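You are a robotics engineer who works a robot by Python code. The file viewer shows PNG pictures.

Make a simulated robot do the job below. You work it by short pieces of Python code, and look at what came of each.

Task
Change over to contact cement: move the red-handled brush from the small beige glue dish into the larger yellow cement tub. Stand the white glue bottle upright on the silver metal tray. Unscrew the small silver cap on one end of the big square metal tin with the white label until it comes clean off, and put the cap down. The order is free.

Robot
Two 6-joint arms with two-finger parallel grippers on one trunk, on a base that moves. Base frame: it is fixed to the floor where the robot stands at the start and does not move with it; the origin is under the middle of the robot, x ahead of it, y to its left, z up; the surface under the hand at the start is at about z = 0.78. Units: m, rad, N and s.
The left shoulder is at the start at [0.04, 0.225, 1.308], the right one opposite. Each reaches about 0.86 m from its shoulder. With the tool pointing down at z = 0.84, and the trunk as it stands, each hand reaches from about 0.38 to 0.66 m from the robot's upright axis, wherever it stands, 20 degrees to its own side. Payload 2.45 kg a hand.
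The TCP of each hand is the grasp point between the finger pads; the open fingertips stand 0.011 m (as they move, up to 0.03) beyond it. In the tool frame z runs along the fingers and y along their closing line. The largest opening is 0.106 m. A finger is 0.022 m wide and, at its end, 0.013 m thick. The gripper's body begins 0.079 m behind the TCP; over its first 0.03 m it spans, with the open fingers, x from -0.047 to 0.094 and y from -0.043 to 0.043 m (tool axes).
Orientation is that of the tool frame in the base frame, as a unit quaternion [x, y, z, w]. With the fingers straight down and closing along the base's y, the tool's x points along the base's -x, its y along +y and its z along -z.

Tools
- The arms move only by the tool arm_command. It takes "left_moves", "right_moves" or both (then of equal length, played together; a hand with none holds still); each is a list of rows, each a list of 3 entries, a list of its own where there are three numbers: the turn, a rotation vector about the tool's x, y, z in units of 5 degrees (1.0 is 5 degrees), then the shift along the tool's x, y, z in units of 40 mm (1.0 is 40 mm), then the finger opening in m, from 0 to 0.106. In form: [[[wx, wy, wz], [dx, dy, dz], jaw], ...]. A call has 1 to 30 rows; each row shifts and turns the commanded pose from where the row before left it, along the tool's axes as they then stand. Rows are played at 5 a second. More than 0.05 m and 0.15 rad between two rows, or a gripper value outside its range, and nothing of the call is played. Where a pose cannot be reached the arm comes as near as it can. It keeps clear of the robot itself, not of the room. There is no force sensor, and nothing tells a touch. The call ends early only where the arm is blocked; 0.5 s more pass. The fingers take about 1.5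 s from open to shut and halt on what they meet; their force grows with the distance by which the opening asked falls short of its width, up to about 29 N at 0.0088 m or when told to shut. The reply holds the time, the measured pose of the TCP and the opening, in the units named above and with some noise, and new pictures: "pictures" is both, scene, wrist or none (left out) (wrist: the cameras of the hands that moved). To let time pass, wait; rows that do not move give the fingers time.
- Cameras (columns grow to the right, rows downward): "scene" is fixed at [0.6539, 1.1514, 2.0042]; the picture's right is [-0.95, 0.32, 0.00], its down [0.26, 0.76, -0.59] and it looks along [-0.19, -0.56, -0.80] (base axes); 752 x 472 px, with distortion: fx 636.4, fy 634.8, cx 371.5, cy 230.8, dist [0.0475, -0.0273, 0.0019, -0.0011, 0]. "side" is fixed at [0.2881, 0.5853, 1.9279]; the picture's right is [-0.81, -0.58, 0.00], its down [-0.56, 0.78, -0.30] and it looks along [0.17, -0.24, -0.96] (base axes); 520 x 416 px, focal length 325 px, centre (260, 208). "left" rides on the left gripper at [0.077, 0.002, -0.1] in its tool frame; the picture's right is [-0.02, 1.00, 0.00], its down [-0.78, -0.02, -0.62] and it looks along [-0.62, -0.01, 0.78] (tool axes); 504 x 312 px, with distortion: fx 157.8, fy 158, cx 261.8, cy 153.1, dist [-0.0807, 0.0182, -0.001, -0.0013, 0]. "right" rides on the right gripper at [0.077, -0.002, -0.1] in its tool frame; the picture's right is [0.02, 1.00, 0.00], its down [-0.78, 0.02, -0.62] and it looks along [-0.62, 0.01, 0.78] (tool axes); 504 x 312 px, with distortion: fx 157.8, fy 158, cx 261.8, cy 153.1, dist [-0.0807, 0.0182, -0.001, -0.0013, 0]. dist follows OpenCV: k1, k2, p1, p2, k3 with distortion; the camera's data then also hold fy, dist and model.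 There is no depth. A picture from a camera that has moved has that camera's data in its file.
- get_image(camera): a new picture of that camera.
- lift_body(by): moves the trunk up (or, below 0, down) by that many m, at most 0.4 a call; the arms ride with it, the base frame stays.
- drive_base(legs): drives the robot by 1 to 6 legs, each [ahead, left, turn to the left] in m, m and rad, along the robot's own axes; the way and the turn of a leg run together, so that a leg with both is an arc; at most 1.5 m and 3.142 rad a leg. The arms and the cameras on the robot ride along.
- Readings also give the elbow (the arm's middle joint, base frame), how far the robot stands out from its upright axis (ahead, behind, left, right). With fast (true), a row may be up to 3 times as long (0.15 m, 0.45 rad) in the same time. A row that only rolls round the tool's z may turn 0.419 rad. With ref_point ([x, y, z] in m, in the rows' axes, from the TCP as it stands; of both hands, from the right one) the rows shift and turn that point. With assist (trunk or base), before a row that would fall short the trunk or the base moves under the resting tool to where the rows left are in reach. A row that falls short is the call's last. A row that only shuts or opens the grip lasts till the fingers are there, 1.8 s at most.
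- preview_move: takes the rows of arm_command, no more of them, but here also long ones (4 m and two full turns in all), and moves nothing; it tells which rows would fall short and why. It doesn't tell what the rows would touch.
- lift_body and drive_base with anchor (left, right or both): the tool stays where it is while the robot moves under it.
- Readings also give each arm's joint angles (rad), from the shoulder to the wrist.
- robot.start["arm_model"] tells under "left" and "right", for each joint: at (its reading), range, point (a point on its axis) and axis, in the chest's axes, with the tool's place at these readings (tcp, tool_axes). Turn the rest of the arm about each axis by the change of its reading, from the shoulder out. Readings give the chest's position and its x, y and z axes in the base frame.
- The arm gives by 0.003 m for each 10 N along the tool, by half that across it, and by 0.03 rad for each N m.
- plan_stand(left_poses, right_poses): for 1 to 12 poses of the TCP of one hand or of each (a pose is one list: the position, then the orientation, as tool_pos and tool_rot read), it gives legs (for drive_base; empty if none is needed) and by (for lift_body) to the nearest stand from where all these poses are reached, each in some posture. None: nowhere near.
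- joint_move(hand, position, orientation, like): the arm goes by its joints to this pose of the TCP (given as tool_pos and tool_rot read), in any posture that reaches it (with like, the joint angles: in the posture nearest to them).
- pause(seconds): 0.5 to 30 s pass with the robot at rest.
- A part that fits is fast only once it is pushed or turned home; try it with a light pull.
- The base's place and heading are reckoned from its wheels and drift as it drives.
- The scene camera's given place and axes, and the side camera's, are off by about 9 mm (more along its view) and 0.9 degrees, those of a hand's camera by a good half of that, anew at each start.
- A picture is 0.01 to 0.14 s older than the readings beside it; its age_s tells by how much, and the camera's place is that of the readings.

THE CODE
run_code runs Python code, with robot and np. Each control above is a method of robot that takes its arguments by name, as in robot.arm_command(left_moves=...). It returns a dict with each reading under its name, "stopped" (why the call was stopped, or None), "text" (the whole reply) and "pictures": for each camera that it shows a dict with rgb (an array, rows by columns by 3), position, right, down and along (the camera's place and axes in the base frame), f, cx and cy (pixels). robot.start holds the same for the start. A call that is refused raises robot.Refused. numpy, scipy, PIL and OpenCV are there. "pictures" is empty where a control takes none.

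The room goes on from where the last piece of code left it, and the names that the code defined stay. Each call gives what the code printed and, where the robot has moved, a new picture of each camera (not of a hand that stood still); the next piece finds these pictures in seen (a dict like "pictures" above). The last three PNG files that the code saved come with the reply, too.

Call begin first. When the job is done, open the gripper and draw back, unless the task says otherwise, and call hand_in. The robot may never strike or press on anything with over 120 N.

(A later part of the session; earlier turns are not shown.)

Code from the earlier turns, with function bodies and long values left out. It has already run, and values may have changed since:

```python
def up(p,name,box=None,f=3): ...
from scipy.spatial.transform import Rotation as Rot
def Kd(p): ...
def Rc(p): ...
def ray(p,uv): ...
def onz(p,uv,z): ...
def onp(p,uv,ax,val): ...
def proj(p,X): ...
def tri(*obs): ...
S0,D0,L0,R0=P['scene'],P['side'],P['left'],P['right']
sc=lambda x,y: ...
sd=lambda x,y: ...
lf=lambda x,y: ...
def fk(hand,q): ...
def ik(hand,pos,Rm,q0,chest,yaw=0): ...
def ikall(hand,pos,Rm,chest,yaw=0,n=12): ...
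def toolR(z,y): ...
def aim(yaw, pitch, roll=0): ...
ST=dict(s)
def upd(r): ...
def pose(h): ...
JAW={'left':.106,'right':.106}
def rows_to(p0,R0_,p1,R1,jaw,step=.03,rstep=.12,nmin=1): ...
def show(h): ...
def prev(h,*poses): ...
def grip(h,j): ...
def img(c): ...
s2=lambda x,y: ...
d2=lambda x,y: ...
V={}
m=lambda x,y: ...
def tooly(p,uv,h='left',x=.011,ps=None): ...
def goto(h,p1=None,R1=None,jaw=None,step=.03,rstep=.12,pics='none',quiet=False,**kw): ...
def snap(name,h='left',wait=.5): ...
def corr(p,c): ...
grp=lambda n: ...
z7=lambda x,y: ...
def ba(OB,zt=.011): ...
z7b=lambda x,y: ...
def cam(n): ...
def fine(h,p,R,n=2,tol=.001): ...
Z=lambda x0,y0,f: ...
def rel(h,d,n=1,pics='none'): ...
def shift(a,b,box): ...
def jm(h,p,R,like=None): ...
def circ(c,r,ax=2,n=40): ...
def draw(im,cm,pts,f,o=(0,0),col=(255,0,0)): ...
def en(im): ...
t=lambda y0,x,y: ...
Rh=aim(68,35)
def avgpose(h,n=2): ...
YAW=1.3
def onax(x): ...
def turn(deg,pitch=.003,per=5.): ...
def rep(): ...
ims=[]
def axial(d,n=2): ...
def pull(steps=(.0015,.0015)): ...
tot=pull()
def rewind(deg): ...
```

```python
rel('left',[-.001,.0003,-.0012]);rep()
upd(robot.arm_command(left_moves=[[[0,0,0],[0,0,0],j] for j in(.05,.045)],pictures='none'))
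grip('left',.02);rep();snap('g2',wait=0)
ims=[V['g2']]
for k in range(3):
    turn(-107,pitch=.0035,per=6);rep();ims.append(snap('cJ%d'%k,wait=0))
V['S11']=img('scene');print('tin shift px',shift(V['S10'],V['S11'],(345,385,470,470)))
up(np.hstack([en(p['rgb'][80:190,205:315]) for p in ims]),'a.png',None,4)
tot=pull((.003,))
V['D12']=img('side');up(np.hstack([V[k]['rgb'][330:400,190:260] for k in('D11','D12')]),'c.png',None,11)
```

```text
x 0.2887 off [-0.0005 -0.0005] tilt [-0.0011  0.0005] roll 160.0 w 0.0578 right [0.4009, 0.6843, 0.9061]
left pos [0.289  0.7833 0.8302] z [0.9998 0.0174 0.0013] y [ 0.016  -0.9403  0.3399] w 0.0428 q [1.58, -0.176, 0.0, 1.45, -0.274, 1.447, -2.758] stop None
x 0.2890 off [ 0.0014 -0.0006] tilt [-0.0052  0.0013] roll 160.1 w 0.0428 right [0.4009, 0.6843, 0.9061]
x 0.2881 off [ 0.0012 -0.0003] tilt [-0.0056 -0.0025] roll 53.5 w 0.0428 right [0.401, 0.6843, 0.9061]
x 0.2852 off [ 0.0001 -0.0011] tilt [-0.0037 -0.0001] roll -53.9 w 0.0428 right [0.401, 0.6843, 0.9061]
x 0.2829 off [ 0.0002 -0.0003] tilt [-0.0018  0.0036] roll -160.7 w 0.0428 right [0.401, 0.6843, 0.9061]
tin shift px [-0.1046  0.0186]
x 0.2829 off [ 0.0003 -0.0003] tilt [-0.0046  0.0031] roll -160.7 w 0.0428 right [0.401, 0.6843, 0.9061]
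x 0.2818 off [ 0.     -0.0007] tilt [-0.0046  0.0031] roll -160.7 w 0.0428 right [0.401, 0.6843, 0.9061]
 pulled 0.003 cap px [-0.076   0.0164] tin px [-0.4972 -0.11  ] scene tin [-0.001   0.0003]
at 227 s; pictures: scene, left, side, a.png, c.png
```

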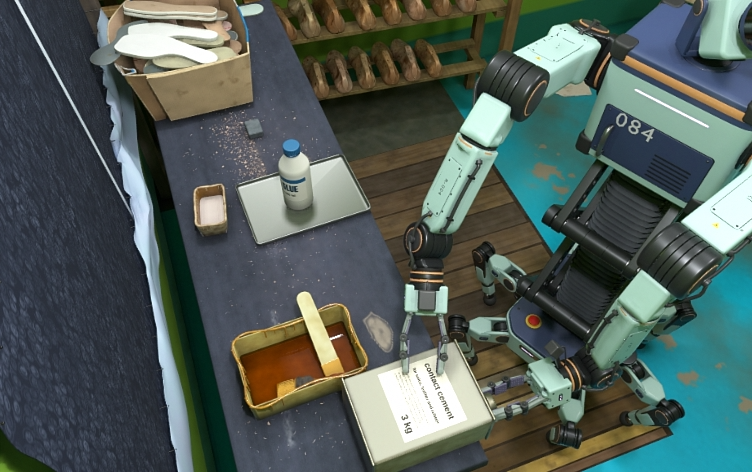

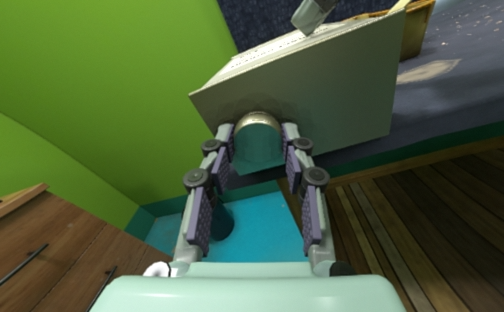

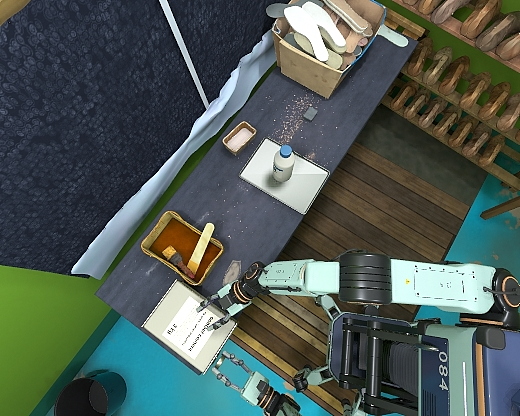

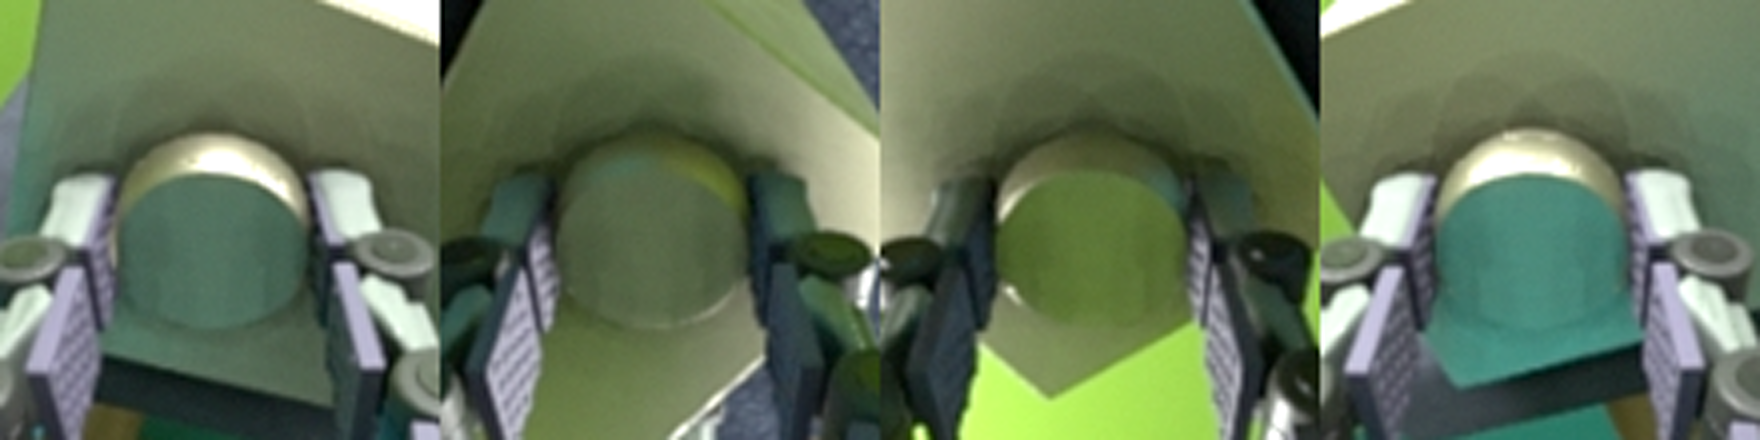

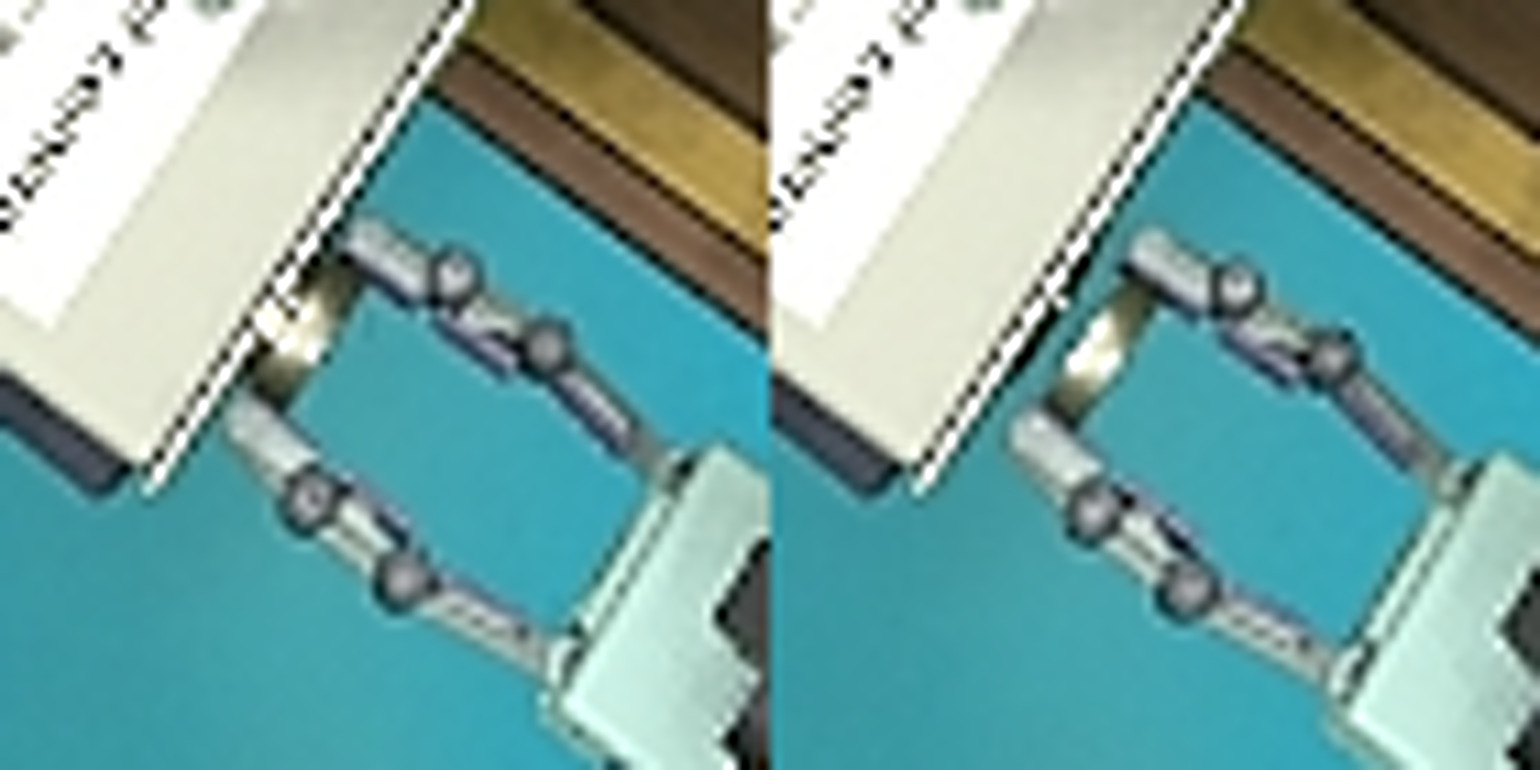

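```python
tot=pull((.003,.003))
up(np.hstack([en(V[k]['rgb'][60:190,190:330]) for k in('pa','pb')]),'a.png',None,6)
V['D13']=img('side');up(np.hstack([V[k]['rgb'][330:400,190:260] for k in('D12','D13')]),'c.png',None,11)
```

```text
x 0.2806 off [-0.0013  0.0009] tilt [-0.0046  0.0031] roll -160.7 w 0.0428 right [0.401, 0.6843, 0.9061]
x 0.2779 off [ 0.0011 -0.0002] tilt [-0.0046  0.0031] roll -160.7 w 0.0428 right [0.401, 0.6843, 0.9061]
 pulled 0.003 cap px [-0.0885  0.0012] tin px [-0.1797  0.3237] scene tin [-0.0028  0.0069]
x 0.2748 off [0.0009 0.    ] tilt [-0.0046  0.0031] roll -160.7 w 0.0428 right [0.401, 0.6843, 0.9061]
 pulled 0.006 cap px [0.0455 0.0447] tin px [-0.2353 -0.5721] scene tin [0.0044 0.0132]
at 230 s; pictures: scene, left, side, a.png, c.png
```

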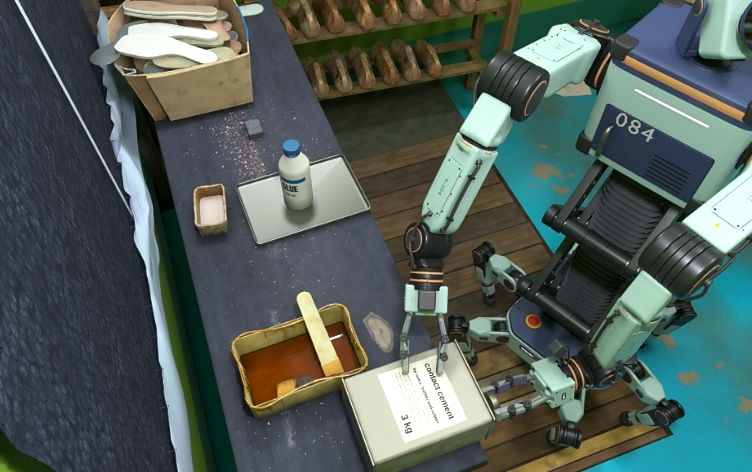

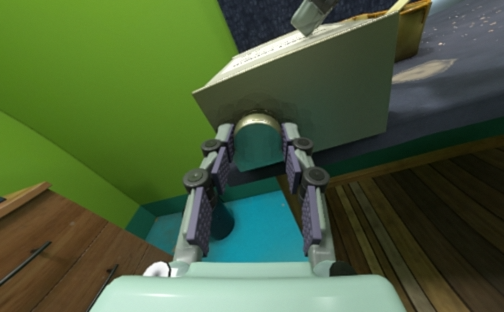

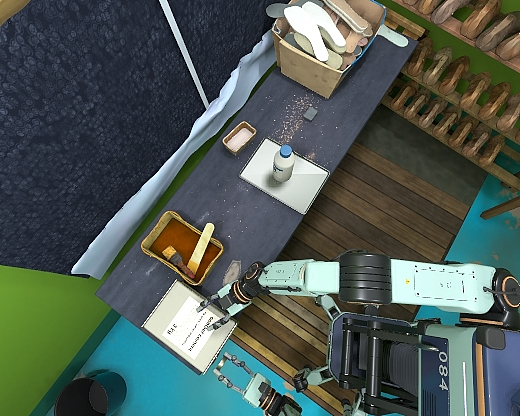

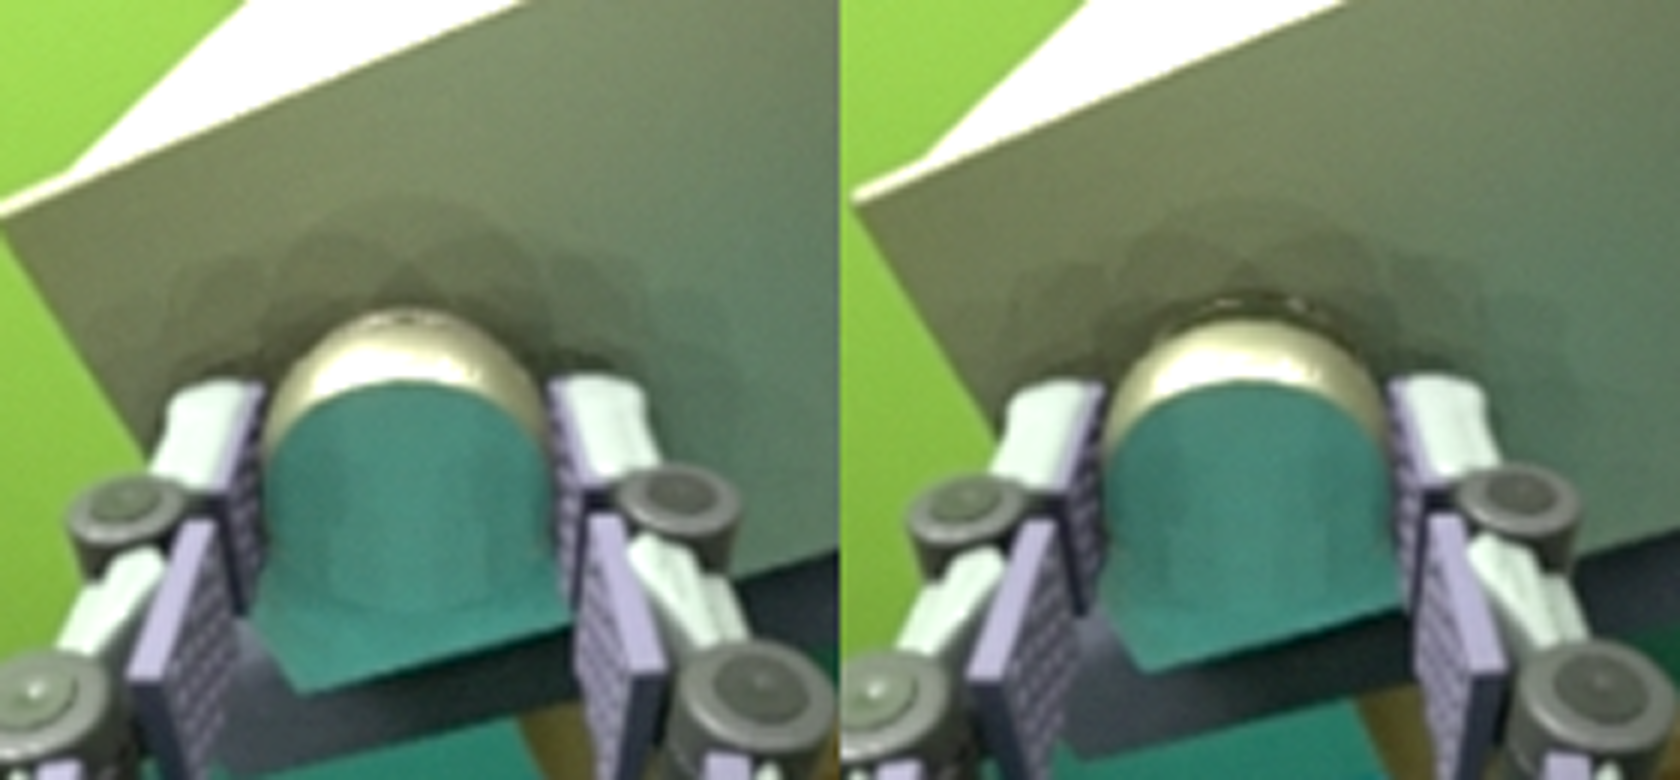

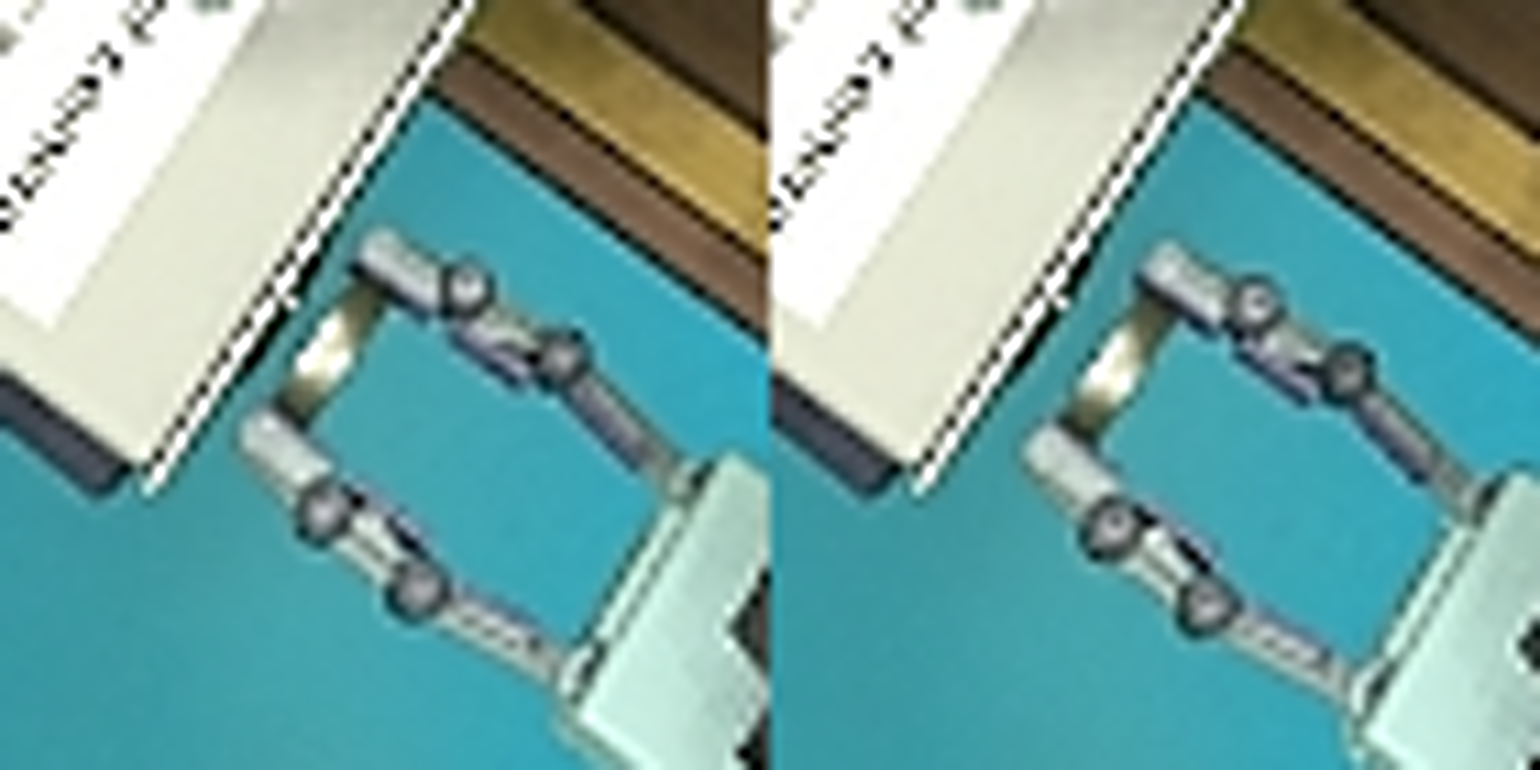

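```python
axial(-.06,6);snap('nk');up(en(V['nk']['rgb']),'a.png',(150,20,380,200),5)
rel('right',[0,0,.015],n=3)
goto('right',[.36,.60,1.0],Rh,step=.02)
V['S12']=img('scene');print('tin shift px',shift(S0,V['S12'],(345,410,470,470)))
snap('rC','right');
```

```text
err [-0.0001 -0.0003  0.0007] [-0.052   0.0406  0.0347]
right pos [0.3599 0.5997 1.0007] z [ 0.306   0.7592 -0.5745] y [-0.9274  0.374   0.0003] w 0.05 q [2.382, 0.093, 0.0, 1.841, -1.243, 0.604, 0.604] stop None
tin shift px [-0.0635  0.0658]
at 236 s; pictures: scene, right, left, side, a.png
```

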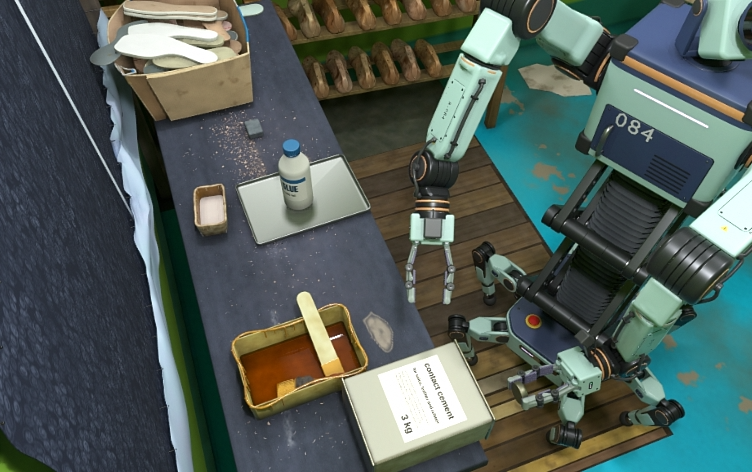

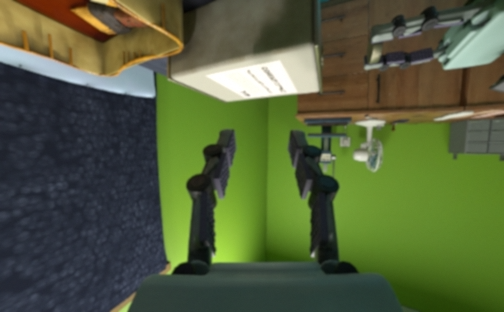

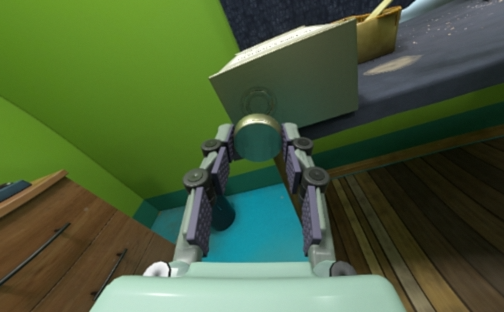

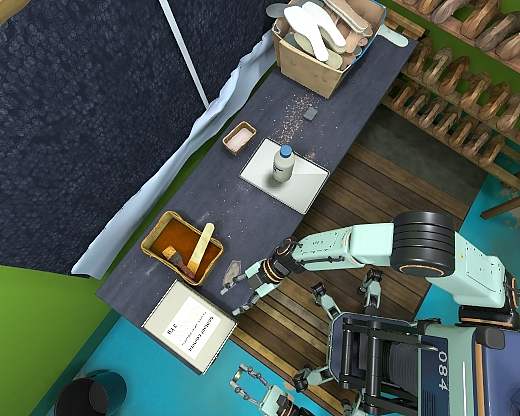

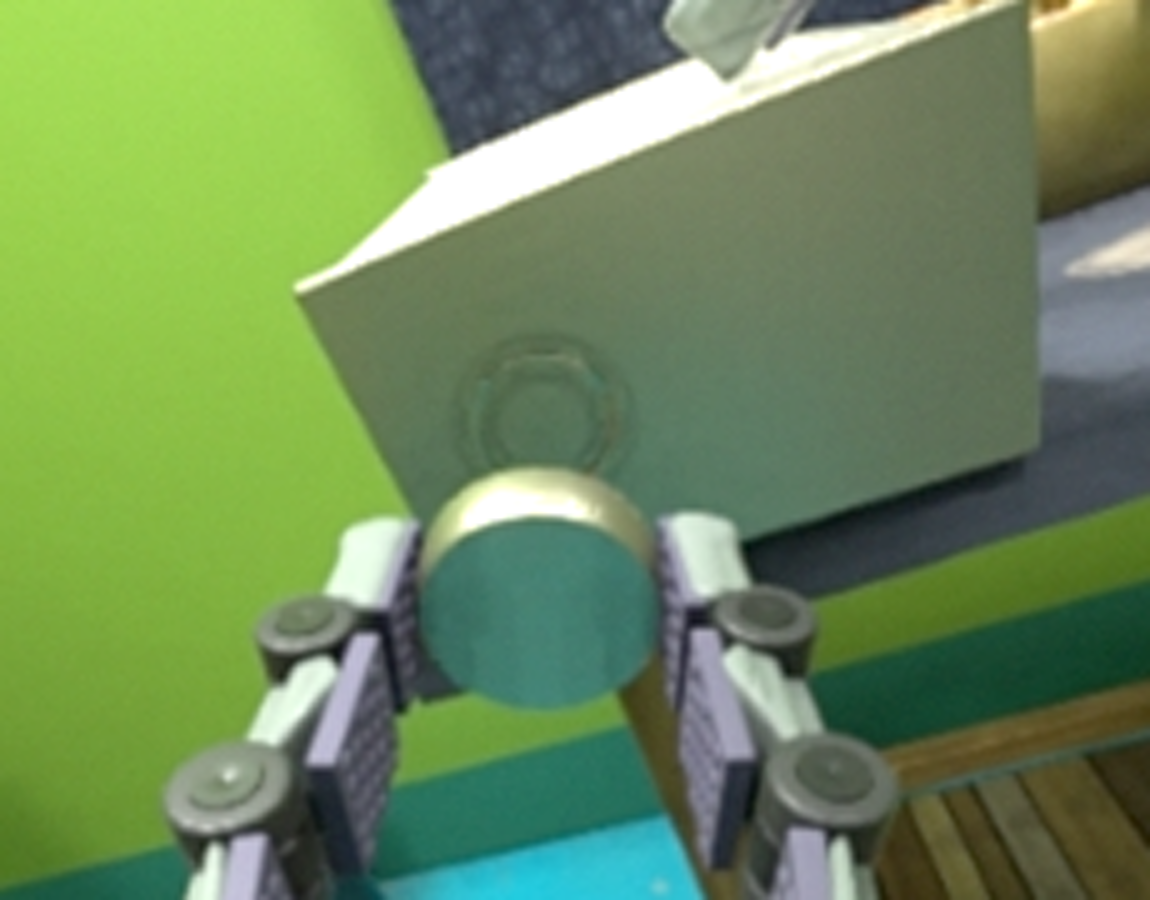

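```python
upd(robot.lift_body(by=.12))
ch=np.array(ST['chest position']);hd=ST['robot x, y, heading'][2];Rz=Rot.from_euler('z',hd).as_matrix();hdg=np.degrees(hd)
B=lambda x,y,z:Rz@[x,y,0]+[ch[0],ch[1],z]
q,e=ik('right',B(.46,-.27,1.17),aim(hdg,90),[2.7,.17,0,1.8,-.2,-.9,0],ch,hd);print(q,e)
jm('right',B(.46,-.27,1.17),aim(hdg,90),q)
p,R=pose('left')
goto('left',p+[-.02,0,.04],aim(YAW,0,-10),rstep=.13)
q,e=ik('left',B(.47,.25,1.0),aim(hdg,90),[2.4,.1,0,1.8,-.1,-.7,0],ch,hd);print(q,e)
q0=np.array(ST['left_joint angles'])
for t_ in np.linspace(0,1,6): print(Rz@fk('left',q0+(q-q0)*t_)[0]+ch)
jm('left',B(.47,.25,1.0),aim(hdg,90),q)
```

```text
[ 2.7234  0.1674  0.      1.8422 -0.198  -0.8856  0.0577] 6.838196538358502e-10
right pos [0.2913 0.4114 1.1708] z [ 0.0039  0.0009 -1.    ] y [-0.4551  0.8904 -0.0009] w 0.05 q [2.724, 0.166, 0.0, 1.841, -0.199, -0.883, 0.058] stop None
err [-0.0013  0.0002 -0.0021] [-0.3113  0.2781  0.0585]
left pos [0.1951 0.7807 0.9883] z [ 0.9997  0.0237 -0.005 ] y [-0.0242  0.9836 -0.1789] w 0.0428 q [1.738, -0.11, 0.0, 1.892, -0.342, 1.717, 0.145] stop None
[ 2.3221  0.0929  0.      1.8396 -0.1364 -0.484   0.0528] 1.2954909621059355e-13
[0.1958 0.7808 0.99  ]
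[0.211  0.8228 0.9599]
[0.1997 0.8609 0.9422]
[0.1669 0.8858 0.9412]
[0.1198 0.8921 0.9599]
[0.0661 0.8794 1.    ]
Traceback (most recent call last):
  File "code52", line 12, in <module>
    jm('left',B(.47,.25,1.0),aim(hdg,90),q)
    ~~^^^^^^^^^^^^^^^^^^^^^^^^^^^^^^^^^^^^^
  File "code28", line 7, in jm
    r=upd(robot.joint_move(hand=h,position=[float(v) for v in p],orientation=Rot.from_matrix(R).as_quat().tolist(),**kw));show(h);return r
          ~~~~~~~~~~~~~~~~^^^^^^^^^^^^^^^^^^^^^^^^^^^^^^^^^^^^^^^^^^^^^^^^^^^^^^^^^^^^^^^^^^^^^^^^^^^^^^^^^^^^^^^^^^^^^^
Refused: it found no way there; nothing moved
at 245 s; pictures: scene, right, left, side
```

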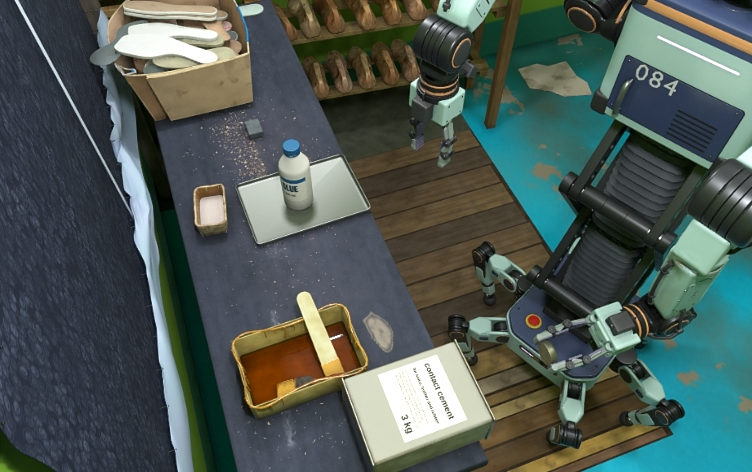

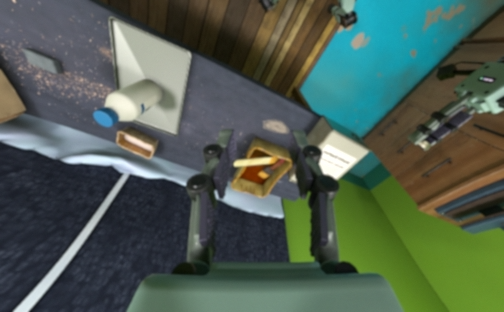

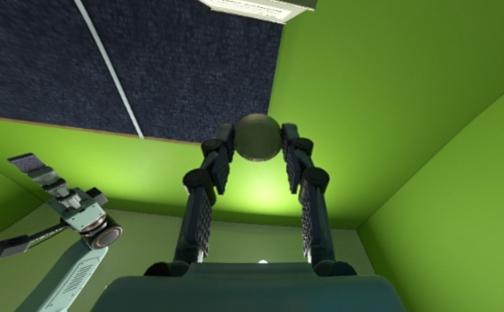

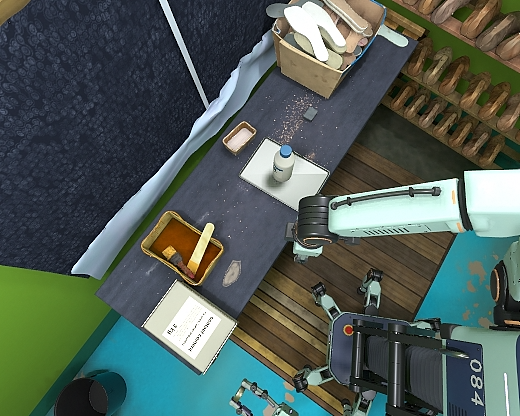

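```python
goto('left',B(.53,.225,1.0),aim(hdg,45),rstep=.1)
jm('left',B(.47,.25,1.0),aim(hdg,90),q)
```

```text
err [ 0.0006 -0.0015  0.0006] [-0.0081 -0.0696 -0.2291]
left pos [0.1315 0.8828 1.0006] z [ 0.6329  0.317  -0.7064] y [-0.4484  0.8938 -0.0007] w 0.0428 q [2.25, -0.003, 0.0, 2.138, -0.005, 0.674, 0.007] stop None
left pos [0.0669 0.8806 1.0011] z [-0.0019 -0.0005 -1.    ] y [-0.4512  0.8924  0.0005] w 0.0428 q [2.321, 0.093, 0.0, 1.833, -0.134, -0.49, 0.051] stop None
at 250 s; pictures: scene, left, side
```

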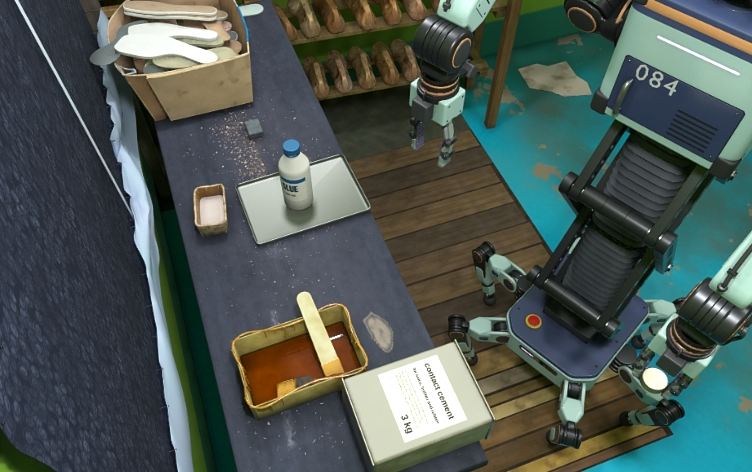

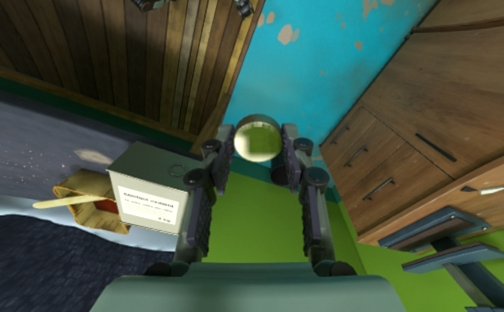

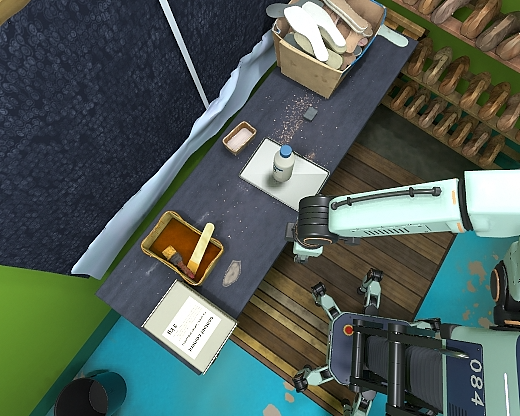

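```python
r=upd(robot.drive_base(legs=[[0,0,-float(hd)],[0,-.28,0],[.22,0,0]]));print(r['stopped'],ST['robot x, y, heading']);show('left')
goto('left',[.45,.41,.86],aim(0,90),step=.02)
snap('pl');up(V['pl'],'a.png',None,3)
```

```text
None [-0.0121, 0.1654, 0.007]
left pos [0.4566 0.4164 0.9992] z [-0.002 -0.    -1.   ] y [-0.002  1.     0.   ] w 0.0428 q [2.323, 0.093, 0.0, 1.834, -0.136, -0.492, 0.051] stop None
err [ 0.0005 -0.0021  0.0025] [0.1146 0.     0.1146]
left pos [0.4505 0.4079 0.8625] z [-0.     0.002 -1.   ] y [-0.002  1.     0.002] w 0.0428 q [1.95, 0.056, 0.0, 1.677, -0.082, -0.272, 0.024] stop None
at 264 s; pictures: scene, right, left, side, a.png
```

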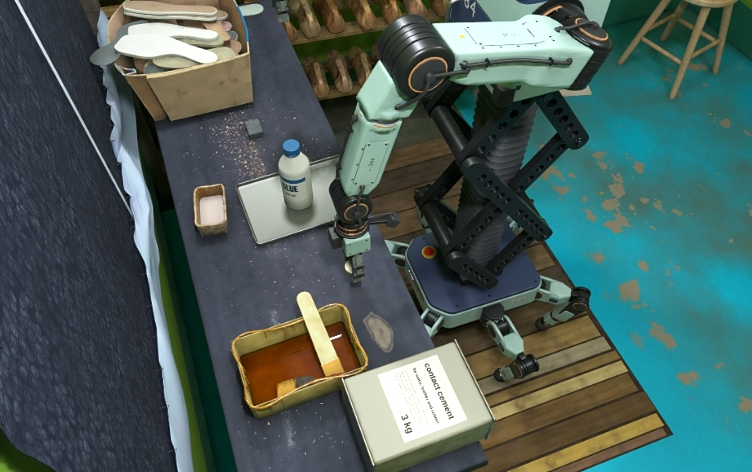

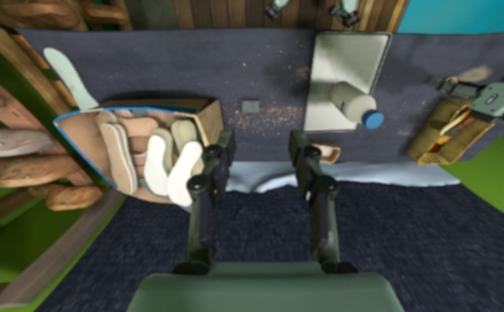

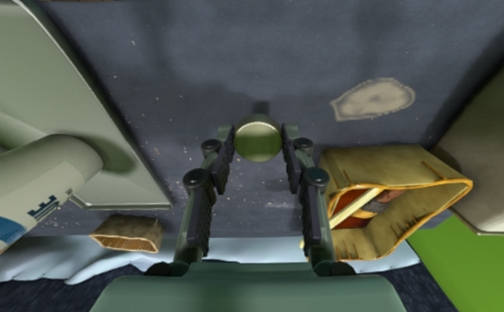

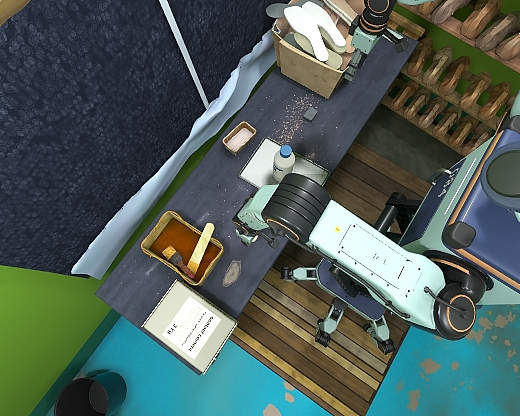

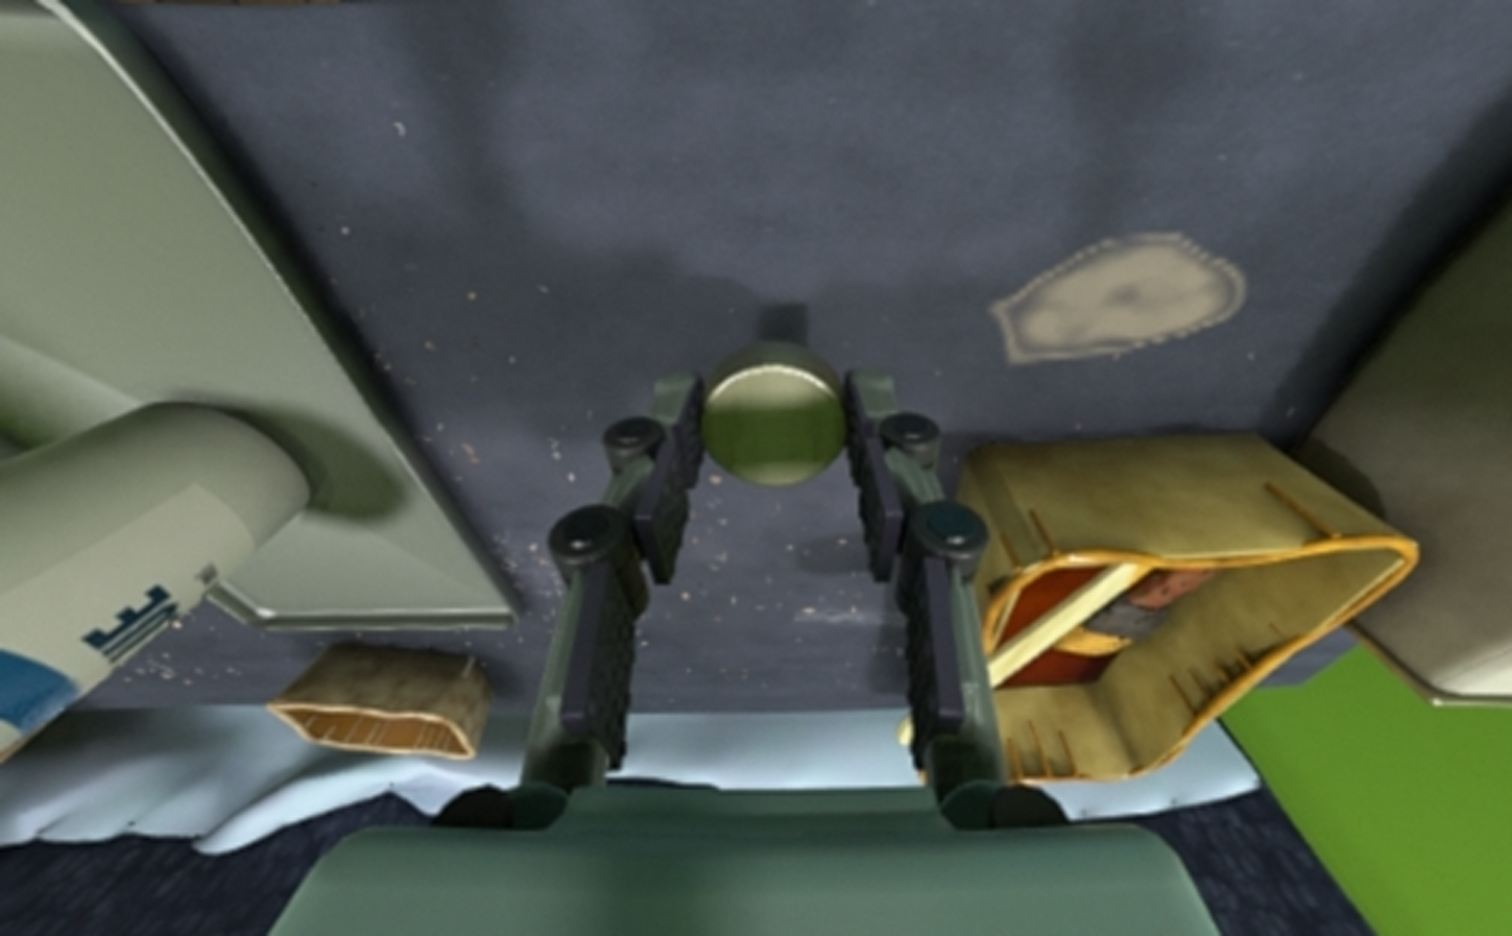

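```python
goto('left',[.45,.41,.817],aim(0,90),step=.008)
a=snap('pm');print(a['tp'])
for i in range(7):
    rel('left',[0,0,-.002]);b=snap('pn');sh=shift(a,b,(335,95,440,165));print(b['tp'],sh,shift(a,b,(240,115,278,155)),ST['left_gripper_width']);a=b
    if (sh is not None and np.linalg.norm(sh)<.45) or b['tp'][2]<.8075: break
up(b,'a.png',(170,70,350,220),6)
V['S13']=img('scene');up(V['S13'],'b.png',(310,230,410,330),8)
```

```text
err [-0.0008  0.0002 -0.0007] [-0.1146 -0.3438 -0.4584]
left pos [0.4492 0.4102 0.8163] z [ 0.006 -0.002 -1.   ] y [ 0.008  1.    -0.002] w 0.0428 q [1.817, 0.058, 0.0, 1.583, -0.052, -0.23, -0.016] stop None
[0.4494 0.4102 0.8163]
[0.4484 0.41   0.8137] [1.3542 2.2591] [-0.0284 -0.0068] 0.0428
[0.4494 0.4107 0.8133] [0.5571 0.5658] [ 0.4114 -0.3635] 0.0428
[0.4493 0.4107 0.8112] [0.8948 0.8335] [0.0419 0.0235] 0.0428
[0.4485 0.4106 0.8084] [0.5731 0.6594] [-0.463   0.3328] 0.0428
[0.4485 0.4105 0.8083] [-0.0213 -0.0444] [ 0.4394 -0.3452] 0.0428
at 273 s; pictures: scene, left, side, a.png, b.png
```

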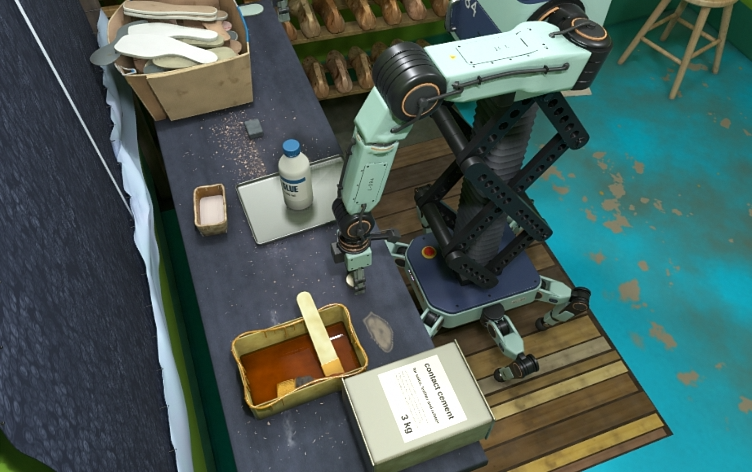

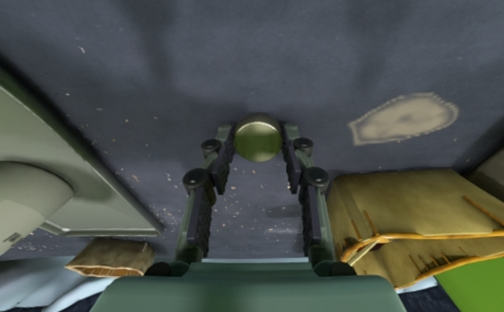

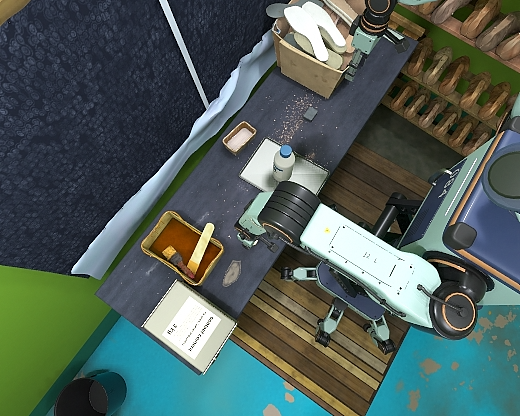

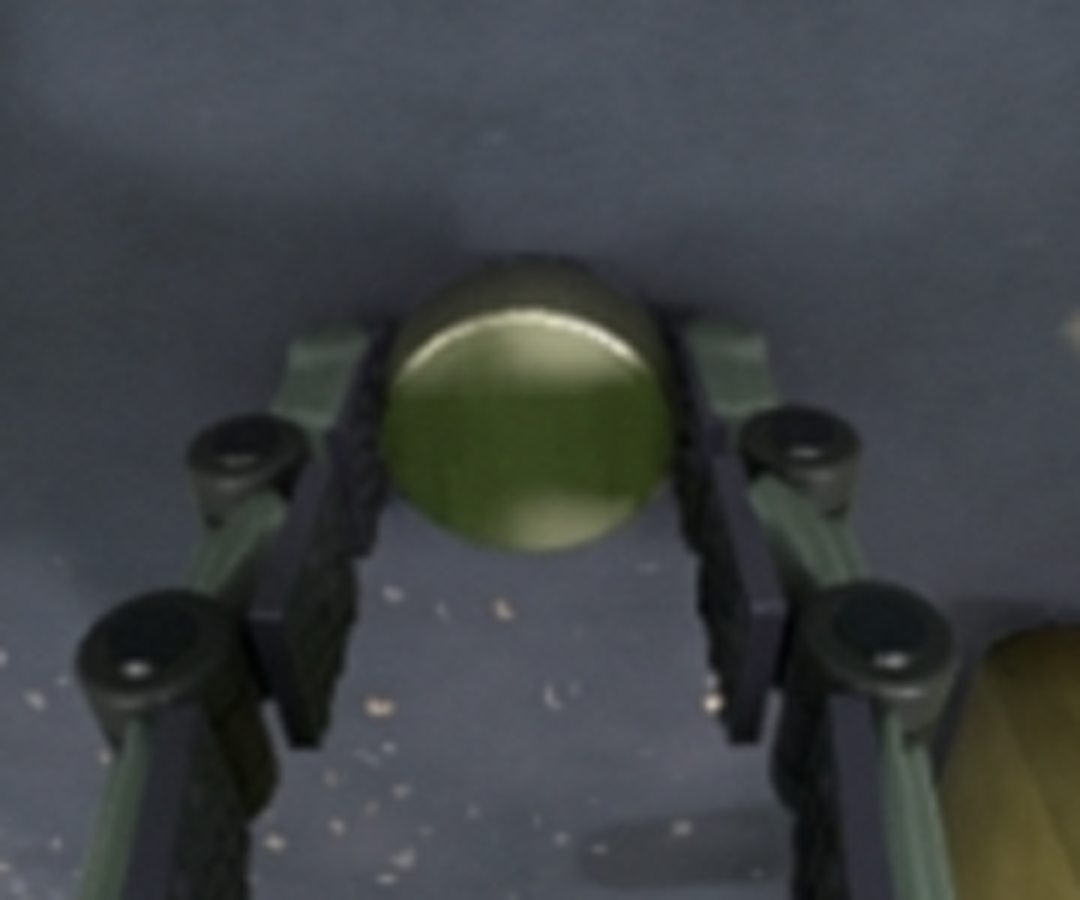

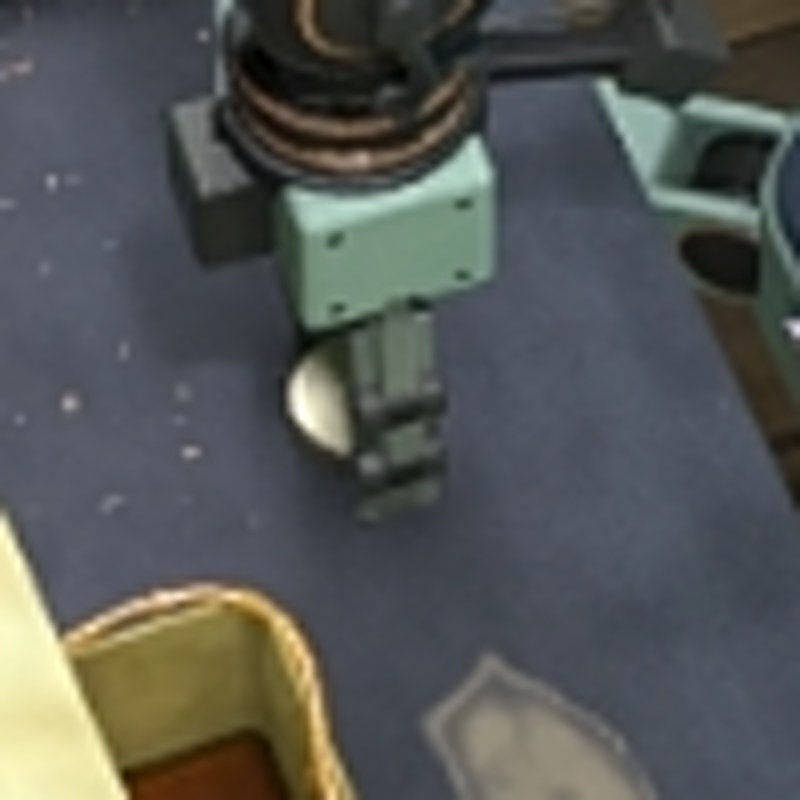

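```python
rel('left',[0,0,.0015])
upd(robot.arm_command(left_moves=[[[0,0,0],[0,0,0],j] for j in(.036,.04,.044,.048,.054,.06,.07)],pictures='none'));JAW['left']=.07
grip('left',.07)
goto('left',[.45,.41,.90],aim(0,90),step=.012)
grip('left',.106);grip('right',.106)
snap('fin1');up(V['fin1'],'a.png',None,3)
goto('left',[.55,.55,1.03],aim(0,90),step=.025)
snap('fin2');up(V['fin2'],'b.png',(150,0,400,200),5)
```

```text
left pos [0.4488 0.4078 0.8087] z [ 0.004 -0.    -1.   ] y [0.006 1.    0.   ] w 0.0705 q [1.794, 0.052, 0.0, 1.566, -0.052, -0.225, -0.007] stop None
err [-0.0011  0.0025 -0.0015] [0.2292 0.2292 0.2292]
left pos [0.4489 0.4125 0.8985] z [-0.004  0.004 -1.   ] y [-0.004  1.     0.004] w 0.0705 q [2.054, 0.07, 0.0, 1.744, -0.115, -0.316, 0.049] stop None
left pos [0.449  0.4126 0.8985] z [-0.004  0.004 -1.   ] y [-0.004  1.     0.004] w 0.1058 q [2.056, 0.07, 0.0, 1.744, -0.115, -0.316, 0.049] stop None
right pos [ 0.4463 -0.1045  1.1691] z [ 0.  0. -1.] y [-0.006  1.     0.   ] w 0.1056 q [2.723, 0.168, 0.0, 1.838, -0.195, -0.89, 0.054] stop None
err [ 0.0023 -0.0019  0.0001] [-0.5729 -0.3438 -0.3438]
left pos [0.5523 0.5481 1.0301] z [ 0.006  -0.01   -0.9999] y [ 0.006   0.9999 -0.01  ] w 0.1058 q [2.157, 0.367, 0.0, 1.264, -0.246, -0.876, -0.159] stop None
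at 283 s; pictures: scene, right, left, side, a.png, b.png
```

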